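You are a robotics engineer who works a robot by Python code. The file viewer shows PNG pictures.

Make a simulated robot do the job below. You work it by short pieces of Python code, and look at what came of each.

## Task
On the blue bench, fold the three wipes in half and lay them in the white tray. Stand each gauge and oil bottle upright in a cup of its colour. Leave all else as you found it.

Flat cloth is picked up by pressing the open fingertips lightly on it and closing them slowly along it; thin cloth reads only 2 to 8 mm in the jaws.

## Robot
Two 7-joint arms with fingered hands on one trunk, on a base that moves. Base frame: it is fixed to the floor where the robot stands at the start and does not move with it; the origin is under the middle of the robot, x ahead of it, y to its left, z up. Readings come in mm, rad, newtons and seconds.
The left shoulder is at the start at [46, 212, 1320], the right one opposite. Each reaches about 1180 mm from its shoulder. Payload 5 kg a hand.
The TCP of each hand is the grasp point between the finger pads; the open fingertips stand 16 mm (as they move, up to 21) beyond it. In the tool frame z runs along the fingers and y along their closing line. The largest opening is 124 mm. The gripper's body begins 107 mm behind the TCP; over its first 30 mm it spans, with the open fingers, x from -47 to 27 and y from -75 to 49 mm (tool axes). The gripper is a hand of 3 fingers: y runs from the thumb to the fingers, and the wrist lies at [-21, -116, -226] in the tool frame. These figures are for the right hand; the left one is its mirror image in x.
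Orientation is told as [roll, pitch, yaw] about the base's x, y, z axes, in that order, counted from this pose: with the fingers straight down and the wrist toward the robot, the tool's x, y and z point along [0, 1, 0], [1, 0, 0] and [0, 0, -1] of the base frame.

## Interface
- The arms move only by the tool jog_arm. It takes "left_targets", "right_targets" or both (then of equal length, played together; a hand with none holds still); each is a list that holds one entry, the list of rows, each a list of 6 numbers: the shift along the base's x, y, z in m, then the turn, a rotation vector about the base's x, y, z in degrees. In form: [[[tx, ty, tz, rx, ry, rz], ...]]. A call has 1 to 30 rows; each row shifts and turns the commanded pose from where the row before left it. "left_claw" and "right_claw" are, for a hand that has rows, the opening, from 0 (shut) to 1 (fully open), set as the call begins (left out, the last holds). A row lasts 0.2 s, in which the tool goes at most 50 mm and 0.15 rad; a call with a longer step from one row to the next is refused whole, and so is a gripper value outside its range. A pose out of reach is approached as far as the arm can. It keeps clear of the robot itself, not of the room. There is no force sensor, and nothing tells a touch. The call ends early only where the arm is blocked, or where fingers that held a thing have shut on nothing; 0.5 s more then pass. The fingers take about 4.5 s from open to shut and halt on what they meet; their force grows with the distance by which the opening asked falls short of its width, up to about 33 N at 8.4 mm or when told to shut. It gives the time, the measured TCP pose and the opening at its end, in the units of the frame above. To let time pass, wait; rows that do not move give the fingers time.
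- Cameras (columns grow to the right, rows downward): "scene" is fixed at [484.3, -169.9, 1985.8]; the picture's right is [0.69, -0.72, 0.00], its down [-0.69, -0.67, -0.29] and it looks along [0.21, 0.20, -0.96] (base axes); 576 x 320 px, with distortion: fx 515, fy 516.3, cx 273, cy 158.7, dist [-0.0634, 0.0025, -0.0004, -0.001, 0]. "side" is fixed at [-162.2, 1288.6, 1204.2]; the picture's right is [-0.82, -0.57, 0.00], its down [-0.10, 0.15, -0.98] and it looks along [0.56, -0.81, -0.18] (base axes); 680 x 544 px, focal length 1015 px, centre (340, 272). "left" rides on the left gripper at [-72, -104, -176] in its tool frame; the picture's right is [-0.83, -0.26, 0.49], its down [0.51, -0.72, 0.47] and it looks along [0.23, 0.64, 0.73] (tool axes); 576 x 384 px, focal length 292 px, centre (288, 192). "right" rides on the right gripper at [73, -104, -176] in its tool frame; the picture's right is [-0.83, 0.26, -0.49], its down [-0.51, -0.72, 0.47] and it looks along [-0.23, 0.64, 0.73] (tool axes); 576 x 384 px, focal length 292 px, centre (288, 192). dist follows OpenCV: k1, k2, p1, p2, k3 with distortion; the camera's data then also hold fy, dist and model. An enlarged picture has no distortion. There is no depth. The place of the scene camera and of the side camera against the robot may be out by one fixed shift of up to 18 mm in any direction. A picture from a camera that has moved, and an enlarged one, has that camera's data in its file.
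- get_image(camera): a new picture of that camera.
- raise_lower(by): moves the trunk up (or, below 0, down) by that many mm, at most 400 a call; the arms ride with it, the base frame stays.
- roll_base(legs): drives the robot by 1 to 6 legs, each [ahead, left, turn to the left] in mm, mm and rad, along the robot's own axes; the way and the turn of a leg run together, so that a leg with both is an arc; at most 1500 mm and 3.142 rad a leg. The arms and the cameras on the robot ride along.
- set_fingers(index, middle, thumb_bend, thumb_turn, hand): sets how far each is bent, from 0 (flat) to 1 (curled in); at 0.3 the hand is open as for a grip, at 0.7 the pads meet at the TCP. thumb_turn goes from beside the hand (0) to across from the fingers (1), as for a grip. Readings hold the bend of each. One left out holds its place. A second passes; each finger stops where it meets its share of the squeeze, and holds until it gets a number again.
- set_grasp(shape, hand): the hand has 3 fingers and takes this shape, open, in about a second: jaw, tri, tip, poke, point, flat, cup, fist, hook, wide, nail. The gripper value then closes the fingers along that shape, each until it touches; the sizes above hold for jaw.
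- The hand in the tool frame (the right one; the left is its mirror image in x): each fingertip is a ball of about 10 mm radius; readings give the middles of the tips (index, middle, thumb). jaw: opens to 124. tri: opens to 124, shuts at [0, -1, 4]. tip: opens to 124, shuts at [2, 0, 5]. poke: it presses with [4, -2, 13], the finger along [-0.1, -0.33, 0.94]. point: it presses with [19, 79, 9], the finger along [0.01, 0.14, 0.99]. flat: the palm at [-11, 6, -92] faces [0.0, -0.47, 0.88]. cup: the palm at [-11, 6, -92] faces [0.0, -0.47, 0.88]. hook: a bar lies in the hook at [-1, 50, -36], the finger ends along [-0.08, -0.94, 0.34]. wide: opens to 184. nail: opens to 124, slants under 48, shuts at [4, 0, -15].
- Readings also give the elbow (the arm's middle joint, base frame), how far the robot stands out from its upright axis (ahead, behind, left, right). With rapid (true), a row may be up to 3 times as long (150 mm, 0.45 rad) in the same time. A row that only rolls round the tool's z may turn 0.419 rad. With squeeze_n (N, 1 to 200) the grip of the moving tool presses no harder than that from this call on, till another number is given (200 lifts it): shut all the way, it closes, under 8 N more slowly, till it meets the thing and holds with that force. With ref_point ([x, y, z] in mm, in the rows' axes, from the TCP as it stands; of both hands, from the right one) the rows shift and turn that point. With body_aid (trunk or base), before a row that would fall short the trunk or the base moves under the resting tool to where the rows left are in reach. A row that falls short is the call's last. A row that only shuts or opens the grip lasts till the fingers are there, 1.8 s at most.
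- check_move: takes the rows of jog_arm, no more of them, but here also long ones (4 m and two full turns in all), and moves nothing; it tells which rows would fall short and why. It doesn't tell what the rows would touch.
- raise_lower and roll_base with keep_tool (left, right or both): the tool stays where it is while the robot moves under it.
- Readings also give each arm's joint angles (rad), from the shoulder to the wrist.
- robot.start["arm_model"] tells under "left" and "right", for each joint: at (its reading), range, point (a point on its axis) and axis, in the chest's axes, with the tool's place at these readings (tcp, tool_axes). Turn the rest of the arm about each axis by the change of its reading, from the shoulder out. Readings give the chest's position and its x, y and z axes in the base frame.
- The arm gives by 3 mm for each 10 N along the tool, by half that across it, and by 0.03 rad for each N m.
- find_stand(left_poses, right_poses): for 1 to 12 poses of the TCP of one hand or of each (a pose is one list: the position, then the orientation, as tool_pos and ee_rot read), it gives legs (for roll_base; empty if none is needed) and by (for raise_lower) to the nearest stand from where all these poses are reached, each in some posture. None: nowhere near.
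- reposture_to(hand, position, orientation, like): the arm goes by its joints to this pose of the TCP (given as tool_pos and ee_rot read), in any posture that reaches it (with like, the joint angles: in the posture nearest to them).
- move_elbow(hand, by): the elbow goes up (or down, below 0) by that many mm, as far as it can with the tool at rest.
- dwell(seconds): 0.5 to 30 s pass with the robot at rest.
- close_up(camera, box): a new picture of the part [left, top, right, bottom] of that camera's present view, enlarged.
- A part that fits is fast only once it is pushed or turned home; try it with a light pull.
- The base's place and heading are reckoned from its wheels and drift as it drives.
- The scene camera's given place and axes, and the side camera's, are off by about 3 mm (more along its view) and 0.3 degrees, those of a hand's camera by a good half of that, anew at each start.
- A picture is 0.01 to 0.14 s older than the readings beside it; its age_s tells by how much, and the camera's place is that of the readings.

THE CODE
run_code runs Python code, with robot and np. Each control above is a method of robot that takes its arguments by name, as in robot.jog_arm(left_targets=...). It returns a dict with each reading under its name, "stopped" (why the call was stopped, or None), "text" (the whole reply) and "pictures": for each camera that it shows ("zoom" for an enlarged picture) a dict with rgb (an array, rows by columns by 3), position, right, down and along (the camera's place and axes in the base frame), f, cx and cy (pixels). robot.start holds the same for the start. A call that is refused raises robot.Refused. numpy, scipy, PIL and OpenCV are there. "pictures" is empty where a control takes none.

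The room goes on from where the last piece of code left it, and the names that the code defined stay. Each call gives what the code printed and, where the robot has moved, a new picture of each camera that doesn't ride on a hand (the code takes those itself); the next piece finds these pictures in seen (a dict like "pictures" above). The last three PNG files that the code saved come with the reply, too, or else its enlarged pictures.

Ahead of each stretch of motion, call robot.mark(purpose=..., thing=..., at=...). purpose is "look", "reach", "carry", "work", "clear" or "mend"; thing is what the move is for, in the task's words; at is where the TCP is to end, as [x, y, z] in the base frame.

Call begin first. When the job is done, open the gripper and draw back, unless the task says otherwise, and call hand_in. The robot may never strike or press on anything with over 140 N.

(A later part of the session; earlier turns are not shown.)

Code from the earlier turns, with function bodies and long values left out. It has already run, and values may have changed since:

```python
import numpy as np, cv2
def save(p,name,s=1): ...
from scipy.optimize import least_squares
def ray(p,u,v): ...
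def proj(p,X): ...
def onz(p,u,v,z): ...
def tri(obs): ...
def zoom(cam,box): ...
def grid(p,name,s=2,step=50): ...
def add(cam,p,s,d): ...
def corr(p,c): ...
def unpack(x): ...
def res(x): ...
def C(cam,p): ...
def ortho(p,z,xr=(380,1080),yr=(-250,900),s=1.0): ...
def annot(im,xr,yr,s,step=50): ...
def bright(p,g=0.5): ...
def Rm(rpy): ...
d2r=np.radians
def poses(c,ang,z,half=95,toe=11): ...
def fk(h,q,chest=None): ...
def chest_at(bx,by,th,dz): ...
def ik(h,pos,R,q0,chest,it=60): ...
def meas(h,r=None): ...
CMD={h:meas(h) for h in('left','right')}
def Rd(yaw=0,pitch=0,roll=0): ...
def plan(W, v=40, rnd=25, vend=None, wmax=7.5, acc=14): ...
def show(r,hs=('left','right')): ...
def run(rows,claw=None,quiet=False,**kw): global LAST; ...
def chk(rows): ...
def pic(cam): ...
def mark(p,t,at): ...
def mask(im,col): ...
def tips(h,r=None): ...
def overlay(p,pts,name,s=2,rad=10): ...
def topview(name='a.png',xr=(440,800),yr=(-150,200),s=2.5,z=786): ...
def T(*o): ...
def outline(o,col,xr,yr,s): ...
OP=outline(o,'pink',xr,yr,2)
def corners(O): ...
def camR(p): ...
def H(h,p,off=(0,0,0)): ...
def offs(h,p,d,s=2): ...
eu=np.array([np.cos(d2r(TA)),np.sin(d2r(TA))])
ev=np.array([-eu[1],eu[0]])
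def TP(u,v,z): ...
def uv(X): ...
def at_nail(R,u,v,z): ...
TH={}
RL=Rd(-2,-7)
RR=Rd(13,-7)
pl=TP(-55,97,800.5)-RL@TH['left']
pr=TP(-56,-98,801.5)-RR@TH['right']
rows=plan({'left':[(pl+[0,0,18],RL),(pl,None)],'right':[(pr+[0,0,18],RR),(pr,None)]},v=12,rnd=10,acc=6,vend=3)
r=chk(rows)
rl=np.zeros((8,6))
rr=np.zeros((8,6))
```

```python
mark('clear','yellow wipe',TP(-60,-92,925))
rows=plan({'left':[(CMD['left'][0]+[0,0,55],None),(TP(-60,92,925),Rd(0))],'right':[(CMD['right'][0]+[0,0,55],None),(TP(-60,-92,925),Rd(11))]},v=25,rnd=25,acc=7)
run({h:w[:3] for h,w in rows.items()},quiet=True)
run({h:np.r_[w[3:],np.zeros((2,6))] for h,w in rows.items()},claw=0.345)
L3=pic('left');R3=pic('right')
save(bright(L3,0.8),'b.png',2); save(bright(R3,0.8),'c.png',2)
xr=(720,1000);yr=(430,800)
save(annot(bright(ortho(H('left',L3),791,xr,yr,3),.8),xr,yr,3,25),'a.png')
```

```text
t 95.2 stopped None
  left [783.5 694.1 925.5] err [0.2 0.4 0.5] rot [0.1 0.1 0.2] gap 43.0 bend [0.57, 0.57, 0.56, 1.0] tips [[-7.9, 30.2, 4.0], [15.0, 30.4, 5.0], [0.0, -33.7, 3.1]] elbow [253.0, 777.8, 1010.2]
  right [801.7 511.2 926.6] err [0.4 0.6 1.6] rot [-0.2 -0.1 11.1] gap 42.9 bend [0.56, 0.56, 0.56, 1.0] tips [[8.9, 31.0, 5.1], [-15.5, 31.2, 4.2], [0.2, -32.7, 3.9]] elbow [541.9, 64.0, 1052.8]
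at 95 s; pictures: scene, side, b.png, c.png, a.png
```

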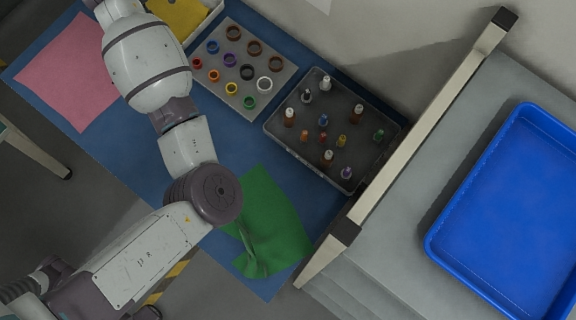

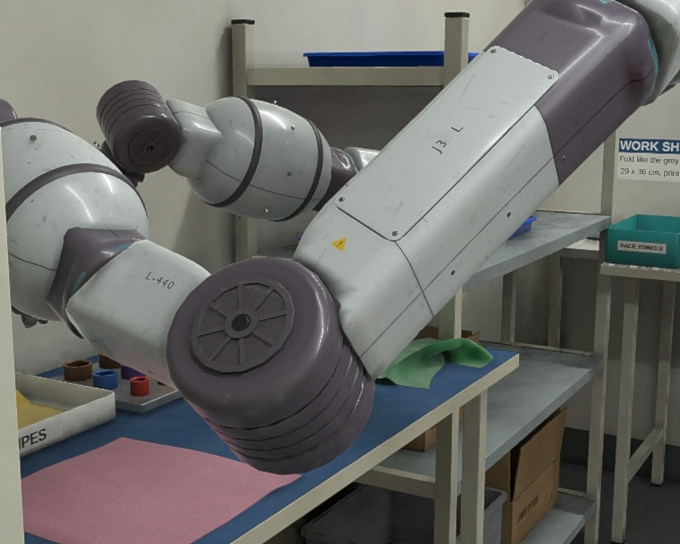

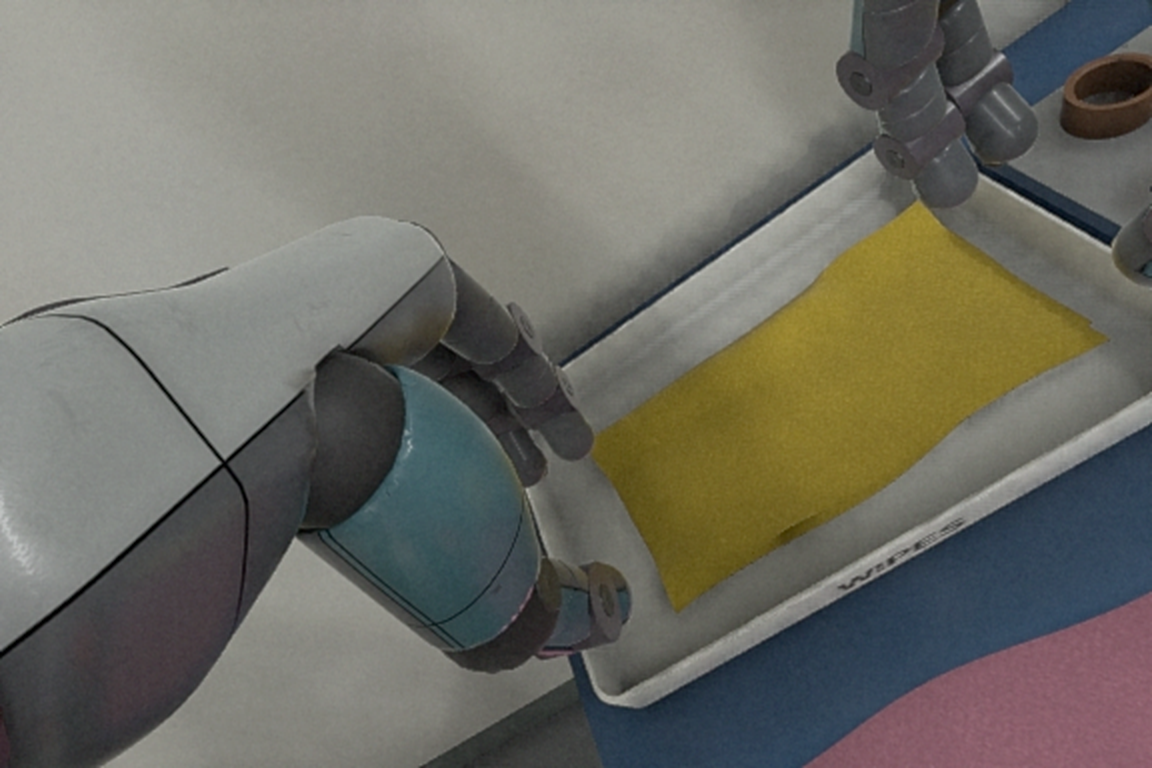

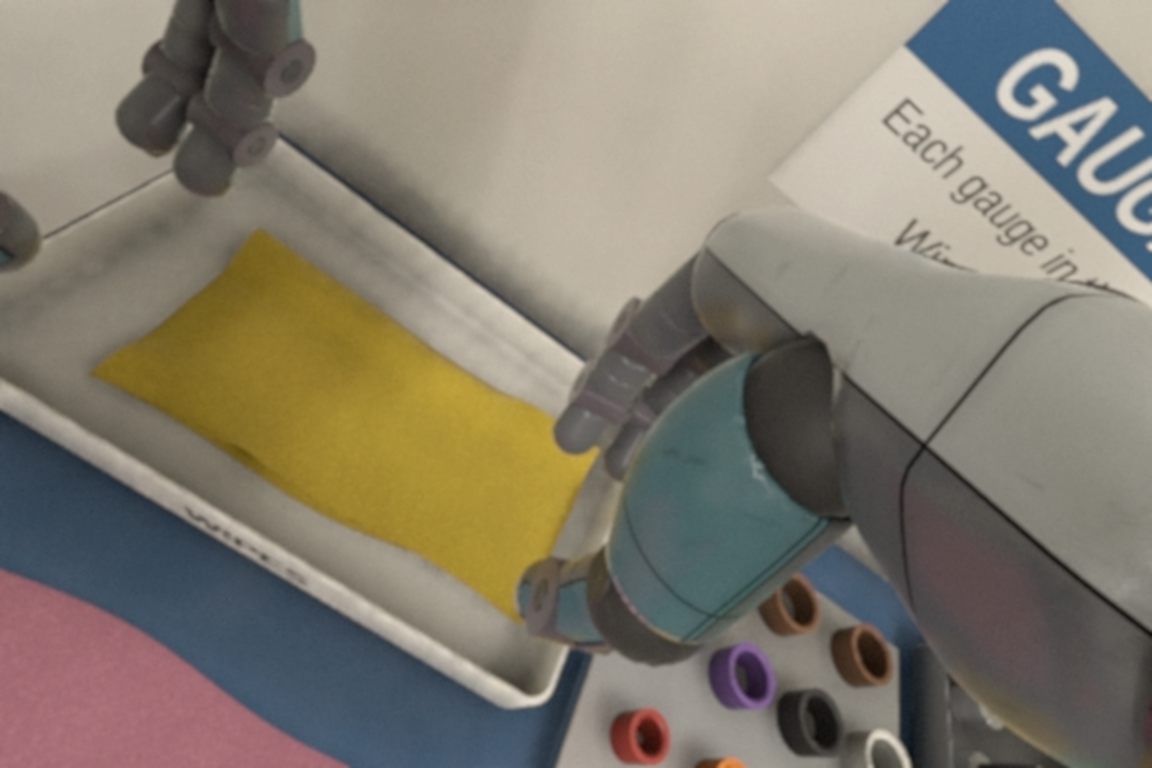

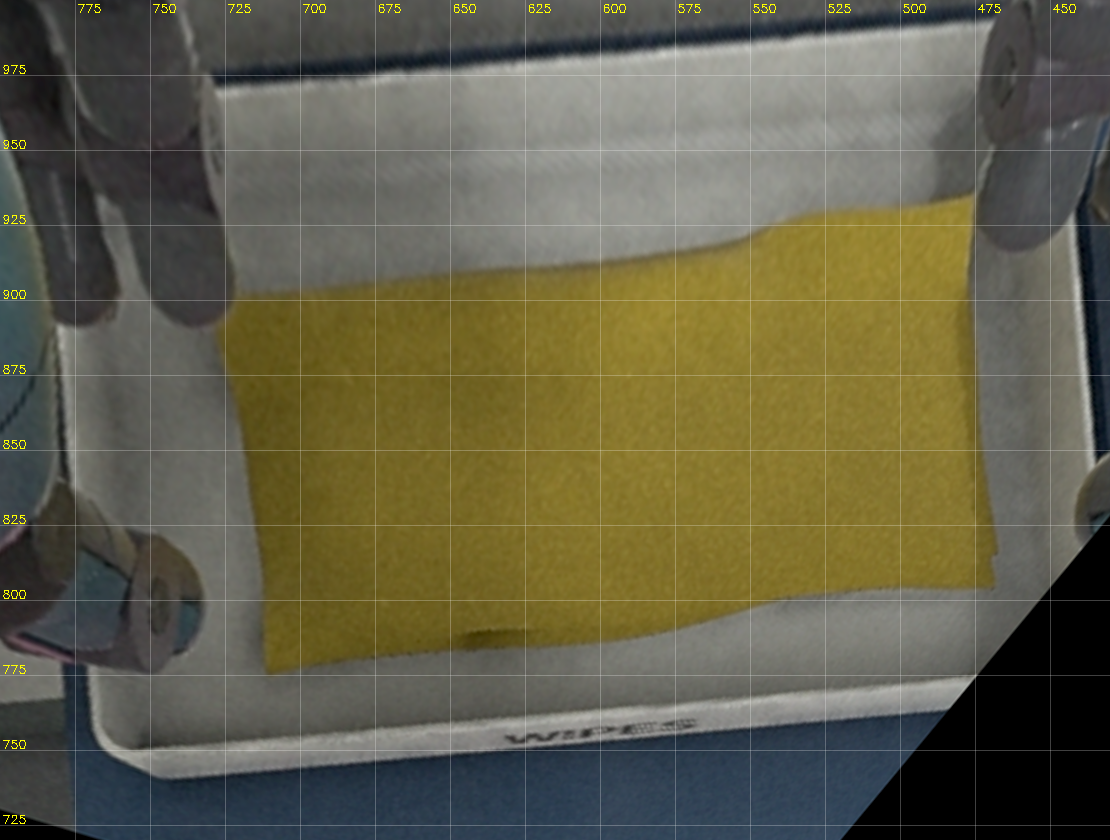

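```python
PC=np.array([574.3,605.3]); PA=6.1; pu=np.array([np.cos(d2r(PA)),np.sin(d2r(PA))]); pv=np.array([-pu[1],pu[0]])
def PP(u,v,z): return np.r_[PC+u*pu+v*pv,z]
rows=plan({'left':[(PP(40,93,875),Rd(1.1,-1)),(PP(11,93,845),None),(PP(11,93,812),None)],'right':[(PP(40,-93,875),Rd(11.1,-1)),(PP(11,-93,845),None),(PP(11,-93,812),None)]},v=38,rnd=25,vend=7)
r=chk(rows)
def icp(O1,O0):
    from scipy.spatial import cKDTree
    t=cKDTree(O0)
    def f(x): return t.query(O1+x)[0]
    best=least_squares(f,np.zeros(2),loss='cauchy',f_scale=1.0,diff_step=None,x_scale=1.,jac='3-point'); return best.x,np.median(best.fun)
if 'every row is in reach' in r['text']:
    mark('reach','pink wipe',PP(11,-93,812))
    run(rows)
    L4=pic('left');R4=pic('right')
    xr=(400,780);yr=(440,780)
    ims=[]
    for h,p in(('left',L4),('right',R4)):
        o=bright(ortho(H(h,p),785.5,xr,yr,2),.8).copy()
        for x,y in OP[::2]: o[int((xr[1]-x)*2),int((yr[1]-y)*2)]=(255,255,0)
        ims.append(annot(o,xr,yr,2,50))
    save(np.hstack(ims),'a.png')
    zd=zoom('side',[0,380,240,544]); overlay(C('side',zd),list(tips('right'))+list(tips('left')),'b.png',2)
```

```text
10 rows: every row is in reach
left fingertips at the last pose, as now bent (base frame): [[605.0, 692.0, 808.0], [606.0, 715.0, 809.0], [542.0, 698.0, 808.0]]
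right fingertips at the last pose, as now bent (base frame): [[624.0, 529.0, 809.0], [629.0, 504.0, 809.0], [563.0, 508.0, 809.0]]
t 97.6 stopped None
  left [575.8 699.  812.7] err [0.4 0.1 0.7] rot [ 0.  -1.2  1.3] gap 43.0 bend [0.57, 0.57, 0.56, 1.0] tips [[-7.9, 30.2, 4.0], [15.0, 30.4, 5.0], [0.0, -33.7, 3.1]] elbow [22.0, 805.0, 1004.0]
  right [595.5 513.8 813.5] err [ 0.4 -0.2  1.5] rot [-0.2 -1.  11.1] gap 42.9 bend [0.56, 0.56, 0.56, 1.0] tips [[8.9, 31.0, 5.1], [-15.5, 31.2, 4.2], [0.2, -32.7, 3.9]] elbow [461.2, 35.0, 960.0]
at 98 s; pictures: scene, side, a.png, b.png
```

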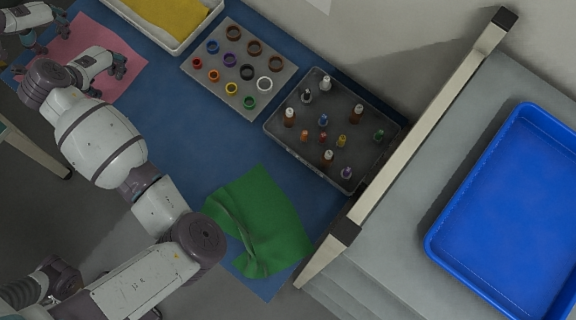

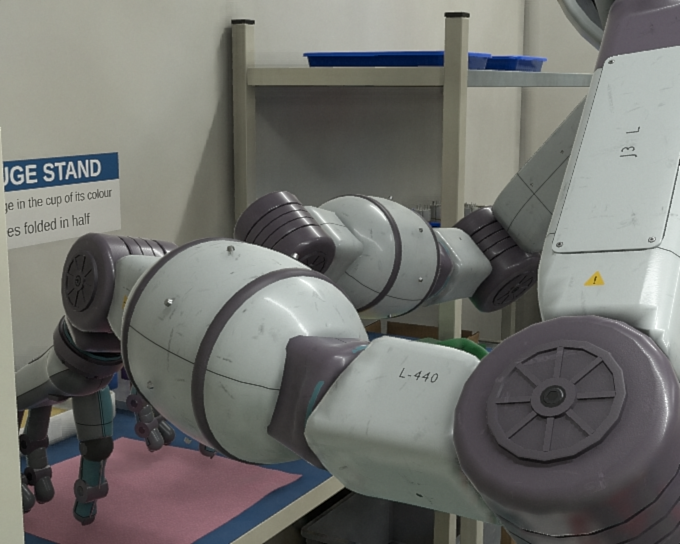

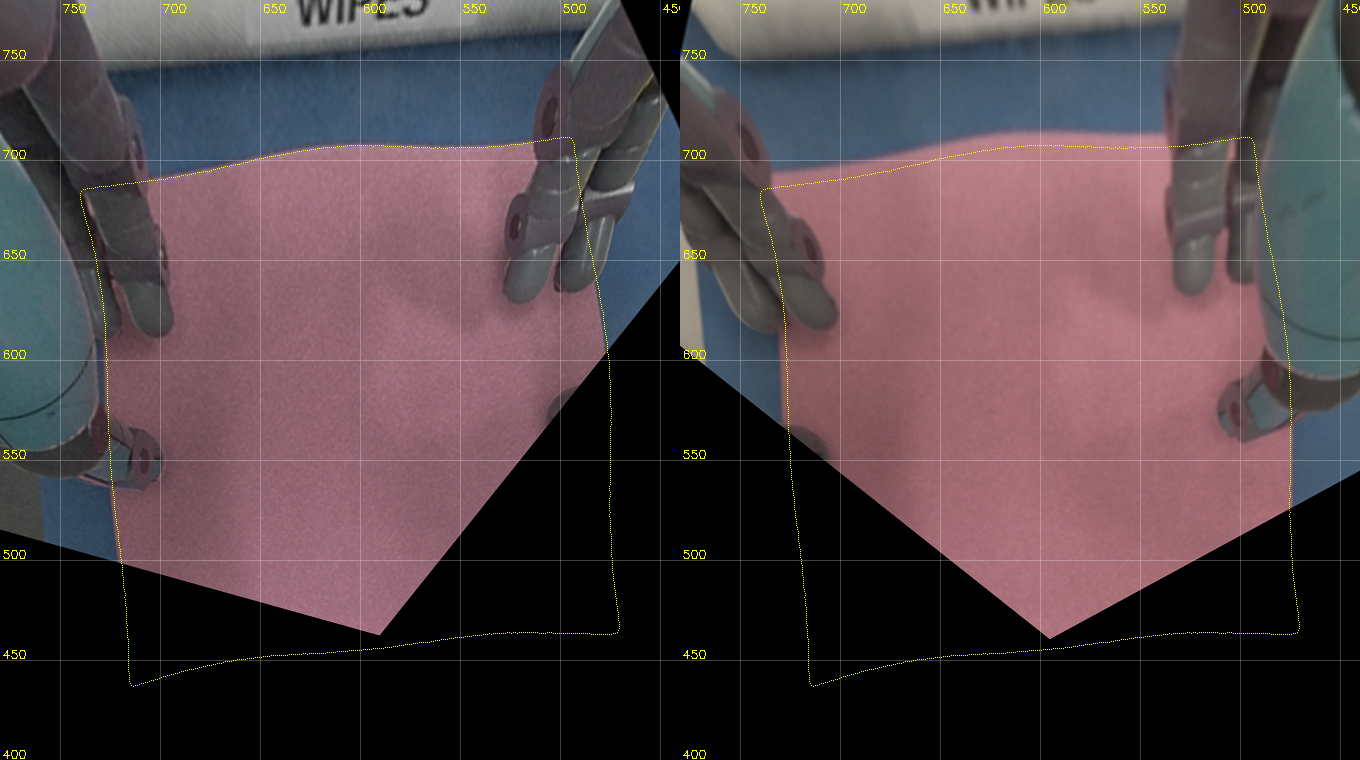

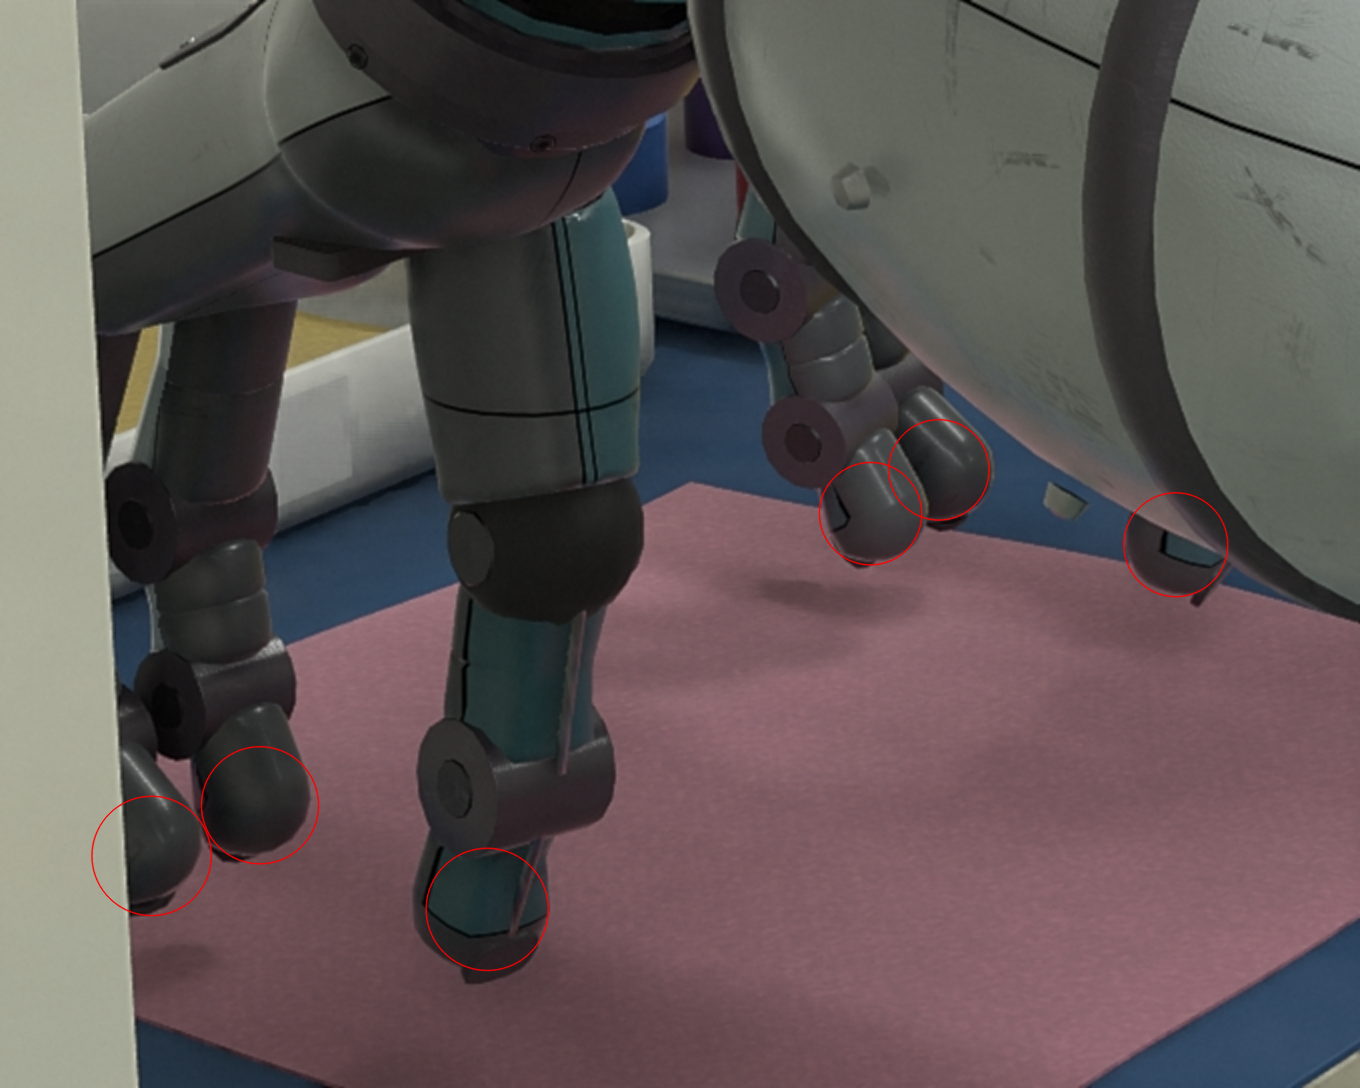

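```python
for h in CMD: CMD[h]=meas(h)
mark('reach','pink wipe',PP(13,-93,799))
run(plan({'left':[(PP(11.3,93,797.8),Rd(1.1,-1))],'right':[(PP(13,-93,799),Rd(11.1,-1))]},v=8,vend=3,acc=6))
```

```text
t 98.5 stopped None
  left [574.7 698.8 799.9] err [-1.  -0.2  2.1] rot [ 0.  -1.1  0.8] gap 42.9 bend [0.57, 0.57, 0.56, 1.0] tips [[-7.9, 30.2, 4.0], [15.0, 30.4, 5.0], [0.1, -31.6, 3.0]] elbow [20.1, 801.9, 1001.0]
  right [596.5 514.4 800.7] err [-0.6  0.2  1.7] rot [-0.1 -0.9 11.2] gap 42.9 bend [0.56, 0.56, 0.56, 1.0] tips [[8.9, 31.0, 5.1], [-15.5, 31.2, 4.2], [0.2, -32.7, 3.9]] elbow [457.0, 34.1, 956.0]
at 98 s; pictures: scene, side
```

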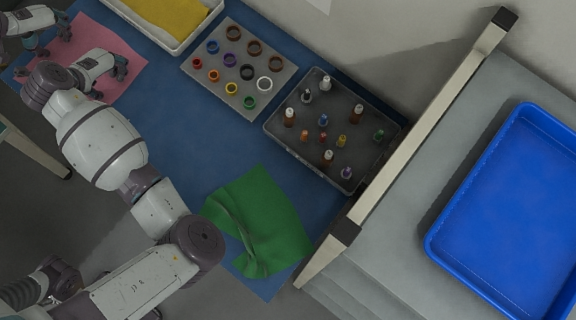

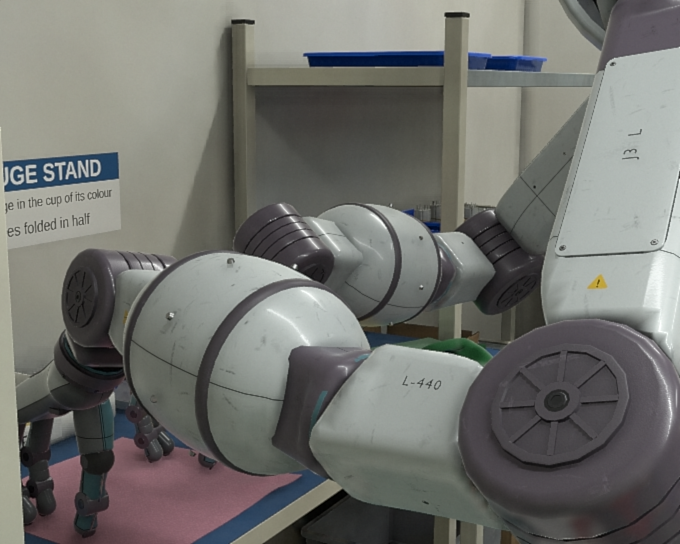

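```python
mark('work','pink wipe',PP(13,-93,799))
for h in('left','right'): LAST=robot.set_fingers(hand=h,index=0.655,middle=0.655,thumb_bend=0.65)
show(LAST)
def looks(box=[0,400,240,544]):
    save(bright(zoom('side',box),.8),'a.png',1.7)
    save(bright(zoom('left',[270,40,576,330]),0.8),'b.png',1.7)
    save(bright(zoom('right',[0,30,320,330]),0.8),'c.png',1.7)
looks()
```

```text
t 100.5 stopped None
  left [574.1 698.8 800.1] err [-1.6 -0.2  2.3] rot [ 0.  -0.8  0.8] gap 19.4 bend [0.65, 0.65, 0.67, 1.0] tips [[-7.3, 17.9, 5.1], [15.4, 17.5, 4.5], [-1.6, -16.4, 4.6]] elbow [21.1, 802.9, 1002.0]
  right [595.8 514.3 801.1] err [-1.3  0.1  2.1] rot [ 0.2 -1.  11.1] gap 17.4 bend [0.65, 0.65, 0.68, 1.0] tips [[8.6, 16.7, 4.9], [-15.2, 18.2, 4.9], [1.9, -13.7, 3.6]] elbow [455.9, 33.0, 954.8]
at 101 s; pictures: scene, side, a.png, b.png, c.png
```

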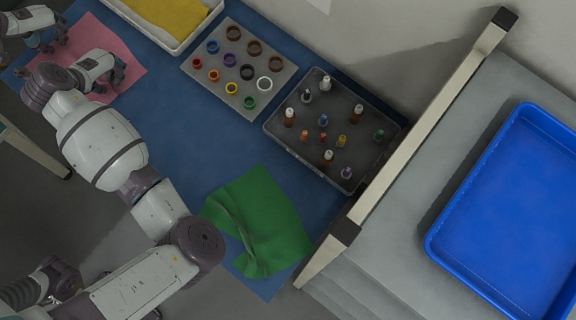

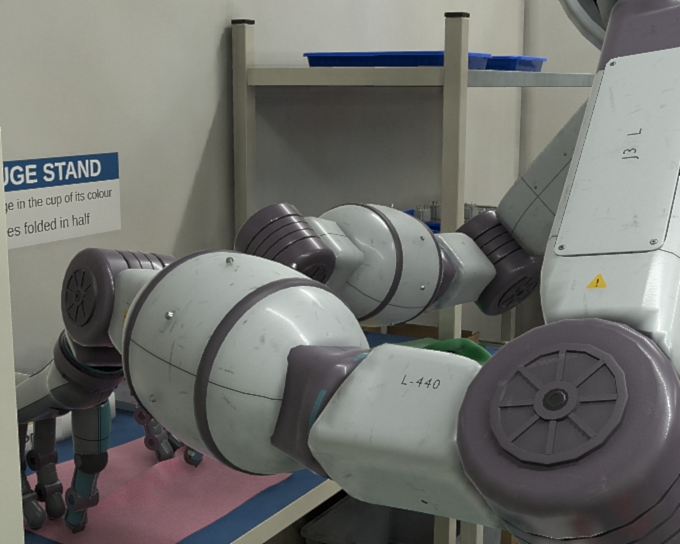

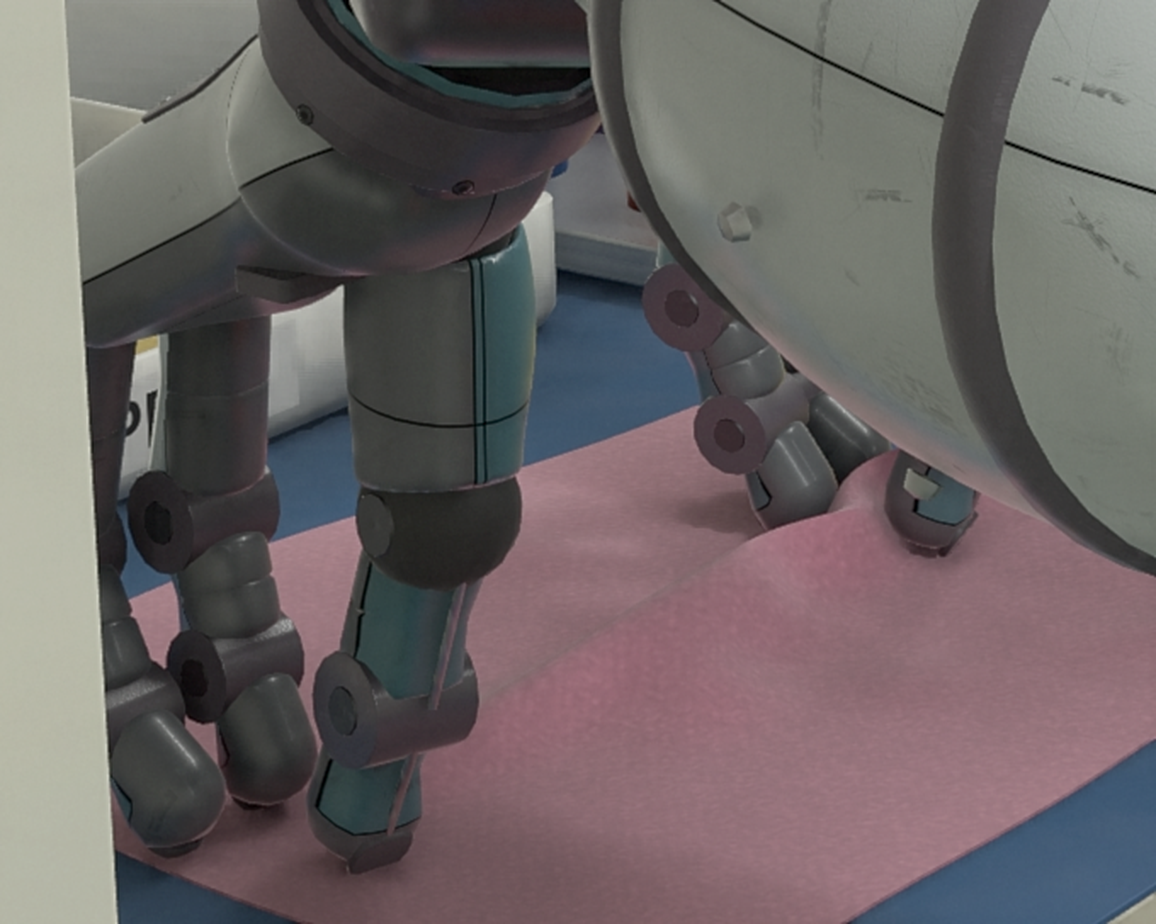

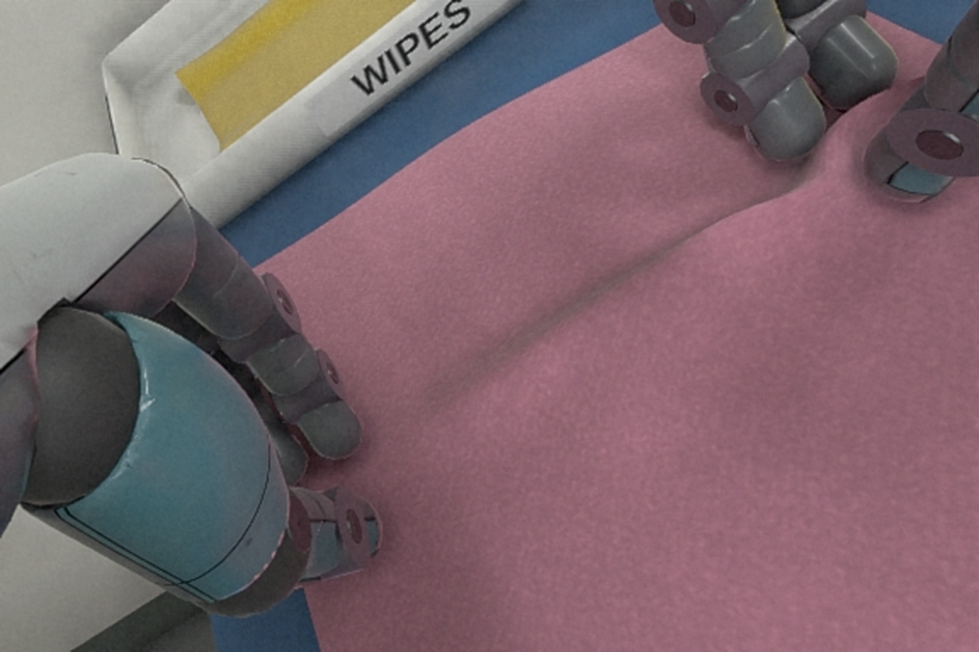

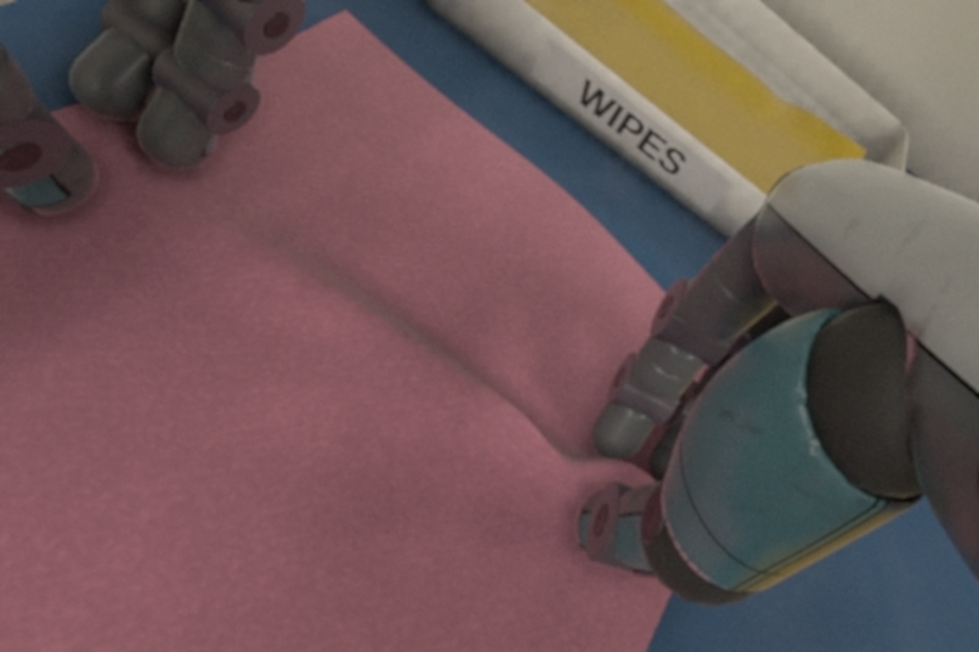

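```python
mark('work','pink wipe',PP(13,-93,801))
rl=np.zeros((3,6)); rl[:,2]=[0.004,0.005,0.005]; rr=np.zeros((3,6)); rr[0,2]=0.0014
run({'left':rl,'right':rr})
LAST=robot.set_fingers(hand='right',index=0.725,middle=0.725,thumb_bend=0.725); show(LAST,['right'])
looks()
```

```text
t 101.6 stopped None
  left [575.3 698.9 811. ] err [-0.4 -0.1 -0.8] rot [ 0.  -1.   0.8] gap 17.6 bend [0.65, 0.65, 0.68, 1.0] tips [[-7.3, 17.9, 5.1], [15.4, 17.5, 4.5], [-1.8, -13.8, 4.4]] elbow [22.0, 806.1, 1005.0]
  right [597.  514.4 801.2] err [-0.1  0.2  0.8] rot [ 0.1 -1.  11. ] gap 17.3 bend [0.65, 0.65, 0.68, 1.0] tips [[8.6, 16.7, 4.9], [-15.2, 18.2, 4.9], [1.9, -13.7, 3.6]] elbow [456.9, 33.1, 954.9]
t 102.5 stopped None
  right [597.  514.5 800.9] err [-0.1  0.3  0.5] rot [ 0.1 -1.  11. ] gap 5.4 bend [0.7, 0.71, 0.7, 1.0] tips [[9.0, 10.3, 3.9], [-15.2, 8.4, 1.6], [1.6, -8.1, 3.6]] elbow [456.9, 33.1, 954.9]
at 103 s; pictures: scene, side, a.png, b.png, c.png
```

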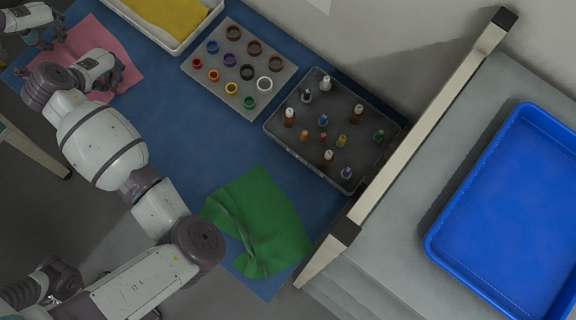

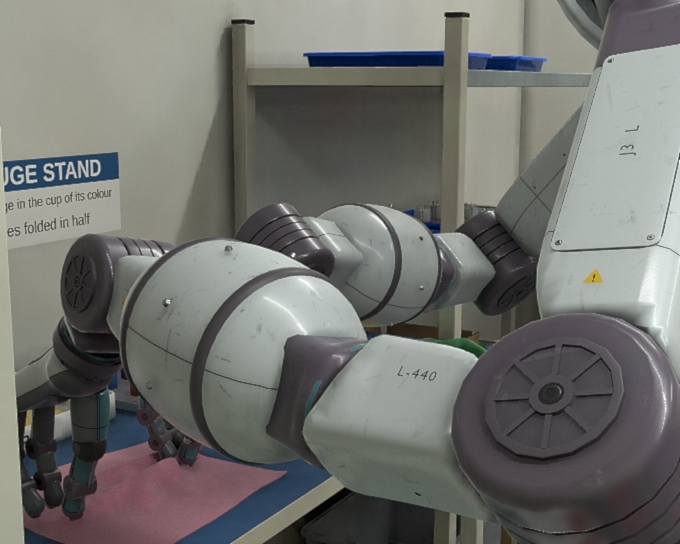

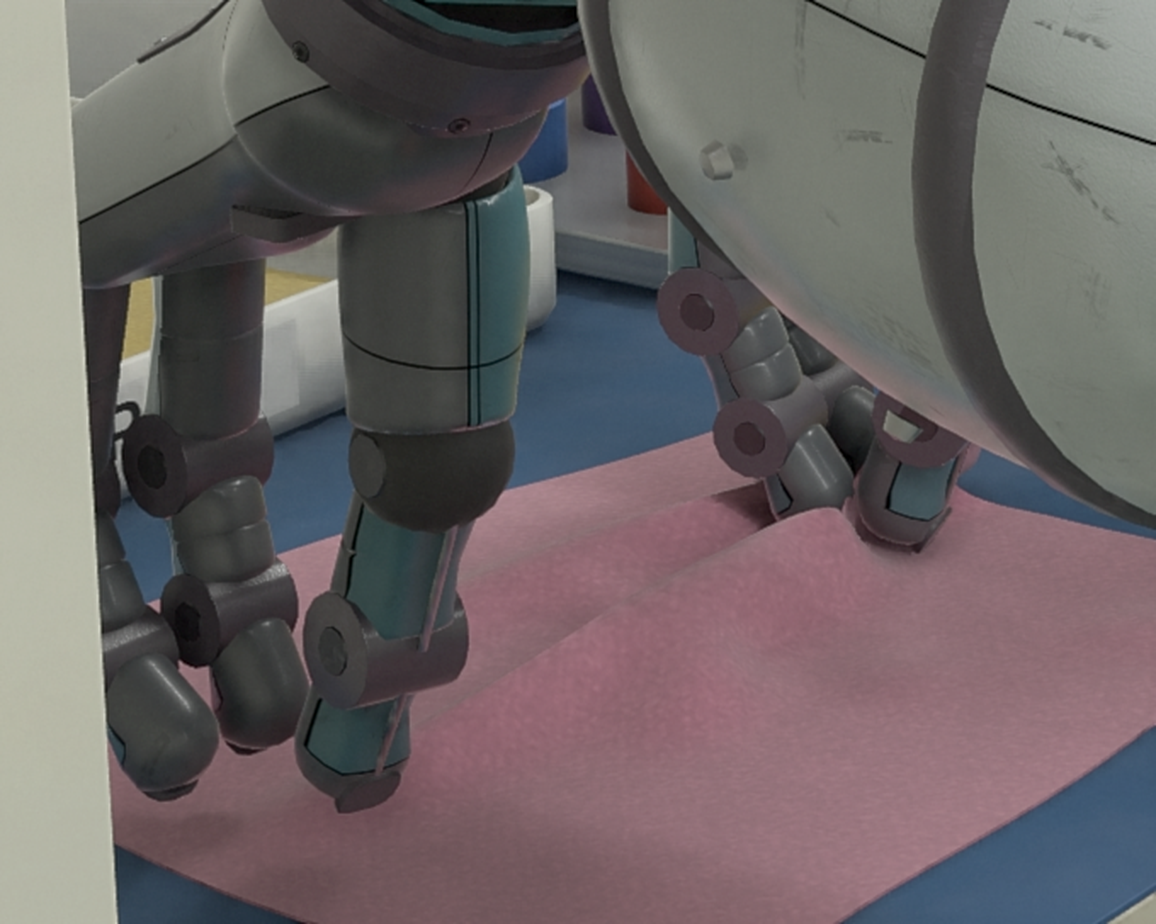

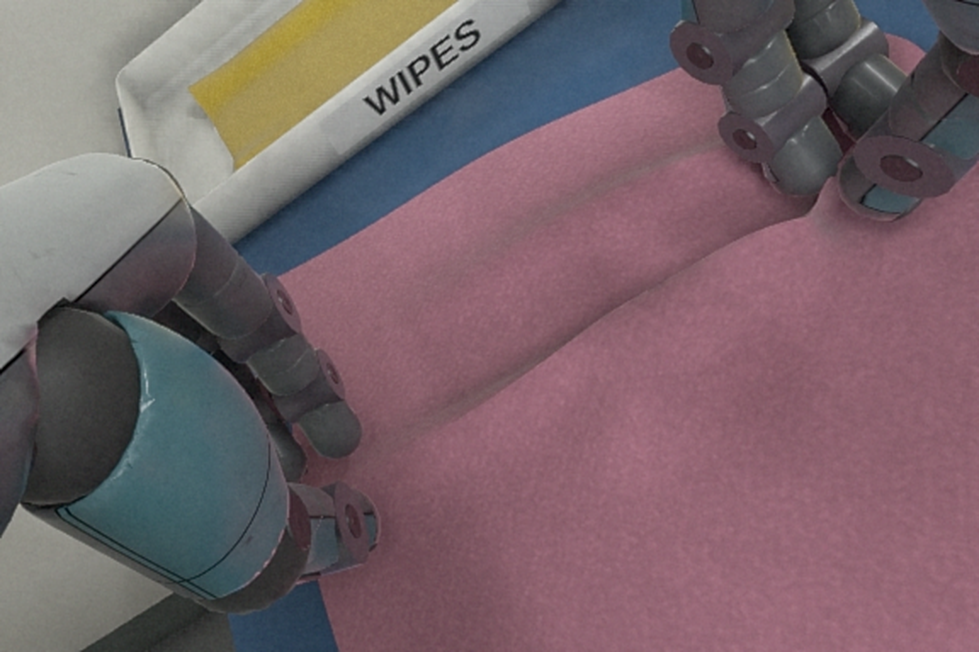

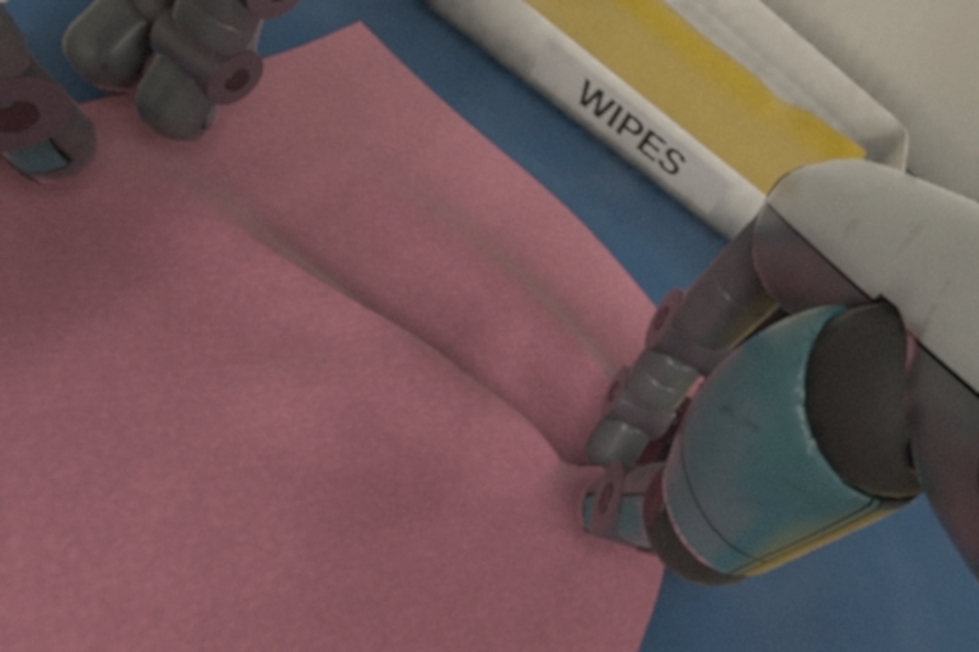

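```python
mark('work','pink wipe',PP(13,-93,826))
rr=plan({'right':[(CMD['right'][0]+[0,0,25],None)]},v=7,acc=4)['right']
rl=np.zeros_like(rr); rl[0,2]=0.003; rl[1,2]=0.003
run({'left':rl,'right':rr},claw={'left':0.345,'right':None})
looks()
o=topview('c.png',xr=(410,730),yr=(440,780),s=3)
```

```text
t 103.9 stopped None
  left [575.  698.8 817.7] err [-0.7 -0.2 -0.1] rot [ 0.  -1.   0.8] gap 40.3 bend [0.56, 0.56, 0.57, 1.0] tips [[-8.3, 31.2, 4.7], [14.8, 31.1, 4.6], [0.2, -32.5, 3.2]] elbow [23.0, 808.0, 1008.0]
  right [596.8 514.9 825.4] err [-0.3  0.7  0. ] rot [ 0.1 -1.  11. ] gap 5.3 bend [0.7, 0.71, 0.7, 1.0] tips [[9.0, 10.3, 3.9], [-15.3, 7.5, 2.2], [1.6, -8.1, 3.6]] elbow [463.9, 36.1, 961.9]
at 104 s; pictures: scene, side, a.png, b.png, c.png
```

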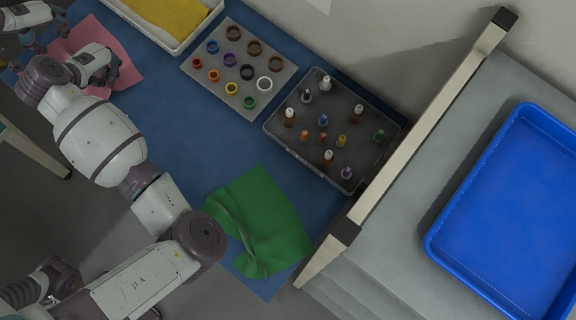

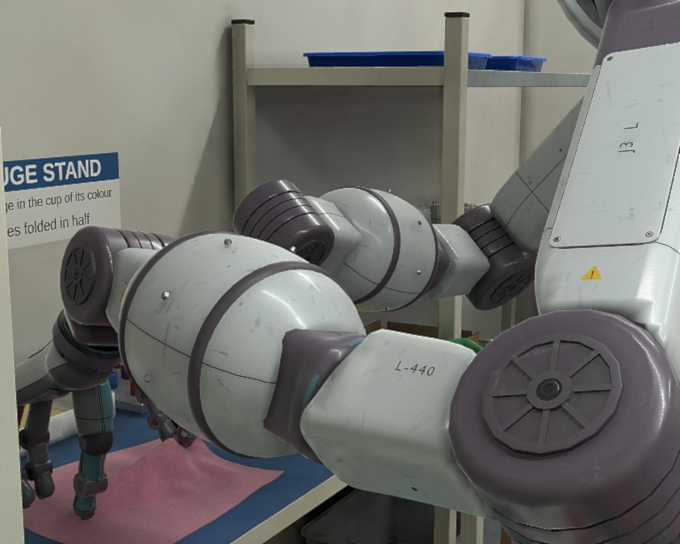

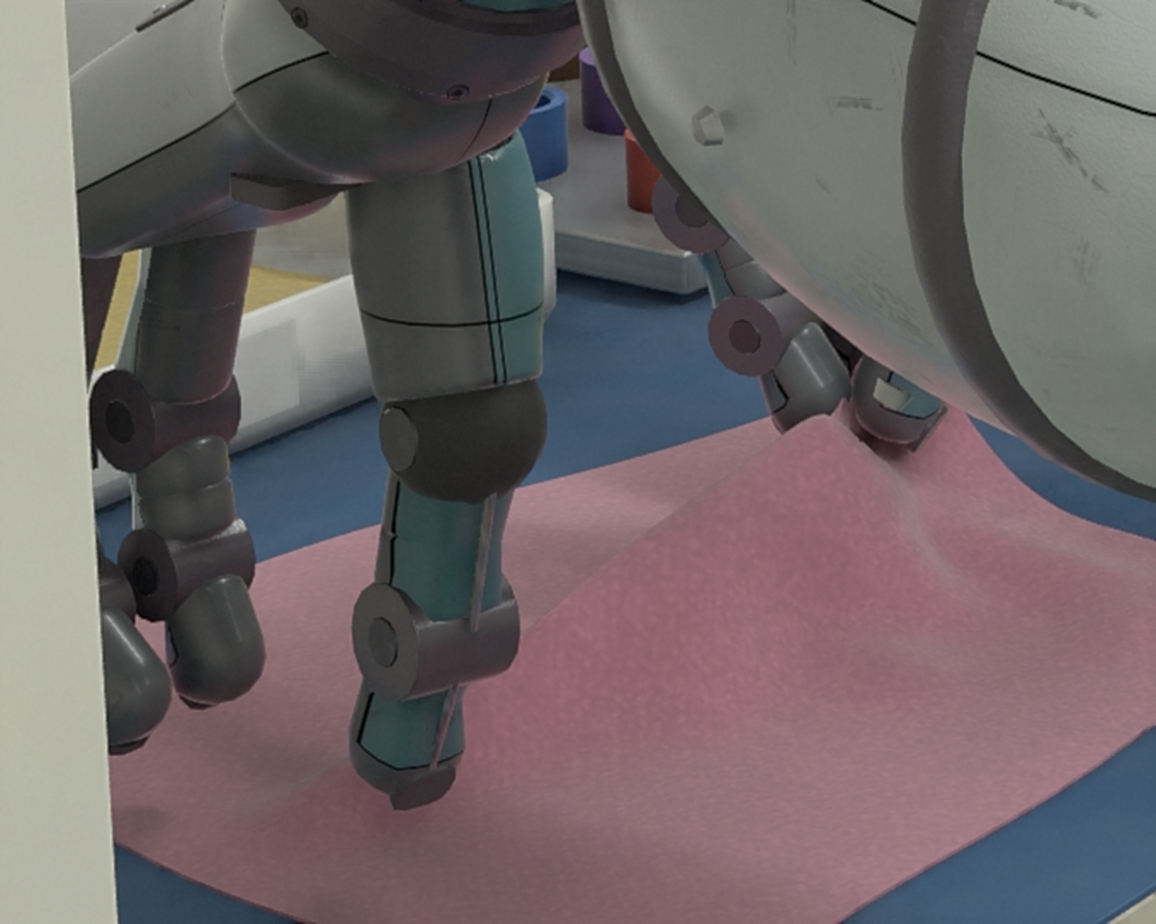

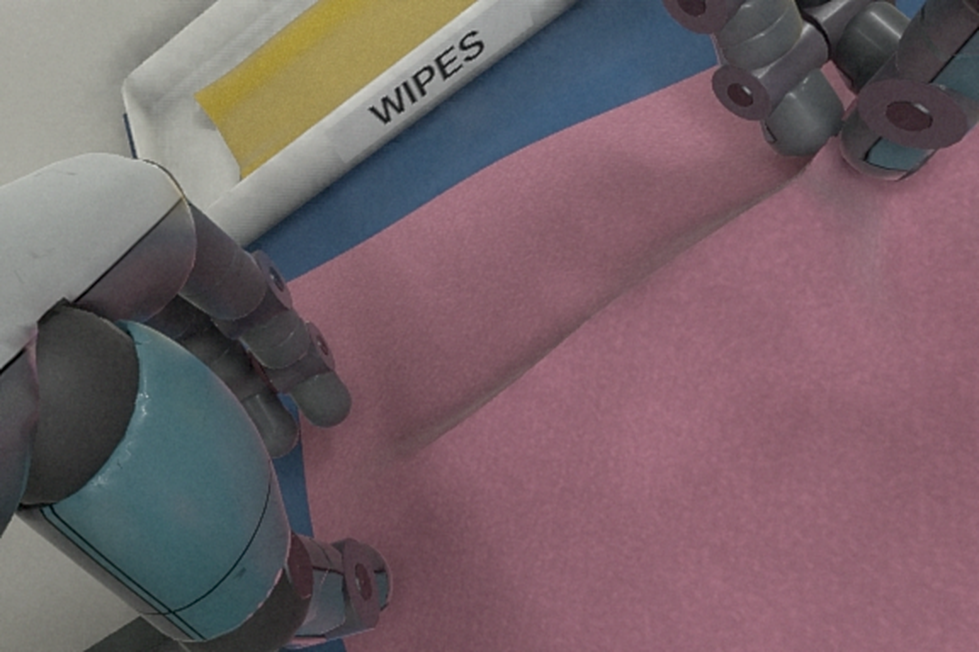

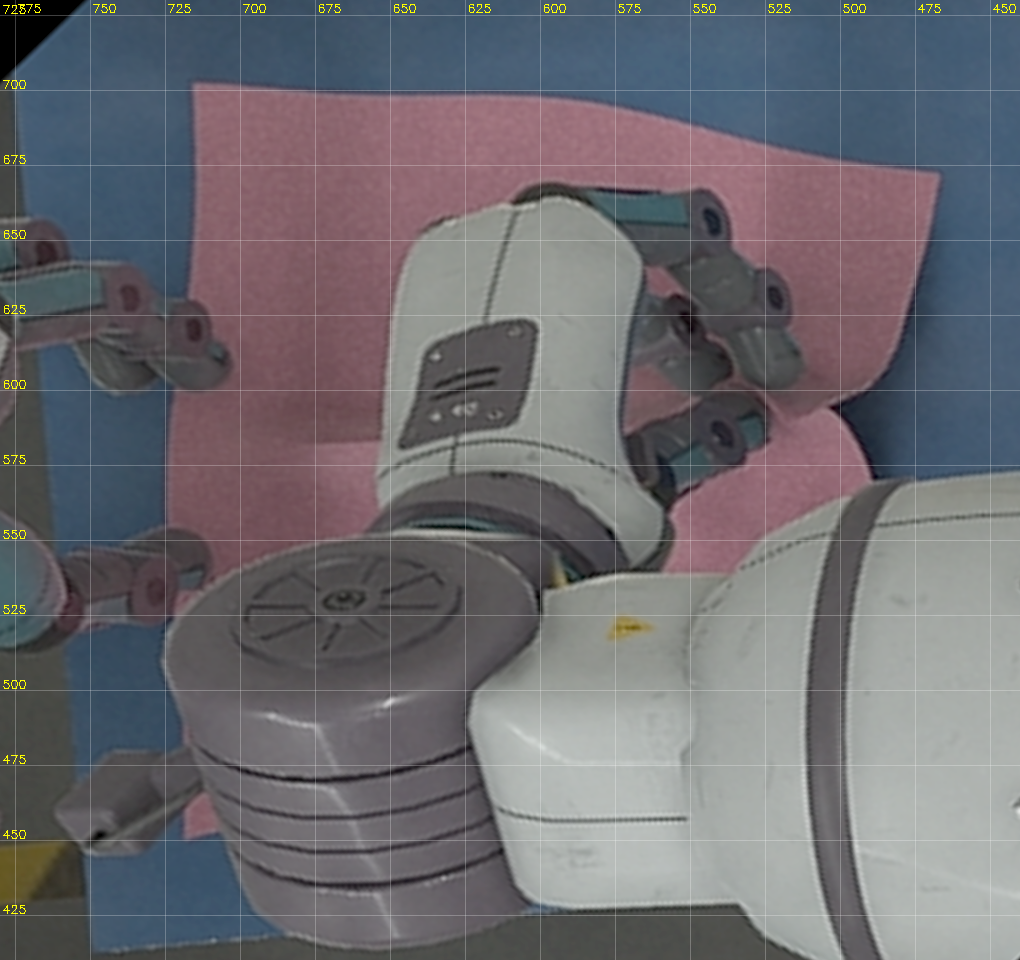

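```python
mark('reach','pink wipe',(583,685,798))
run(plan({'left':[((583,685,811),Rd(-3,-0.4)),((583,685,797.8),None)]},v=8,vend=3,acc=5,rnd=6))
mark('work','pink wipe',(583,685,798))
LAST=robot.set_fingers(hand='left',index=0.655,middle=0.655,thumb_bend=0.65); show(LAST,['left'])
looks()
```

```text
t 105.0 stopped None
  left [583.1 685.1 799.6] err [0.1 0.1 1.8] rot [-0.1 -0.3 -2.9] gap 40.5 bend [0.56, 0.56, 0.57, 1.0] tips [[-8.3, 31.2, 4.7], [14.8, 31.1, 4.6], [0.2, -32.5, 3.2]] elbow [34.9, 806.0, 1002.9]
t 105.9 stopped None
  left [583.5 684.8 800.7] err [ 0.5 -0.2  2.9] rot [-0.2 -0.7 -2.8] gap 22.7 bend [0.59, 0.65, 0.68, 1.0] tips [[-9.2, 24.0, 5.4], [15.8, 17.9, 4.9], [-2.2, -12.5, 2.8]] elbow [34.1, 805.9, 1002.9]
at 106 s; pictures: scene, side, a.png, b.png, c.png
```

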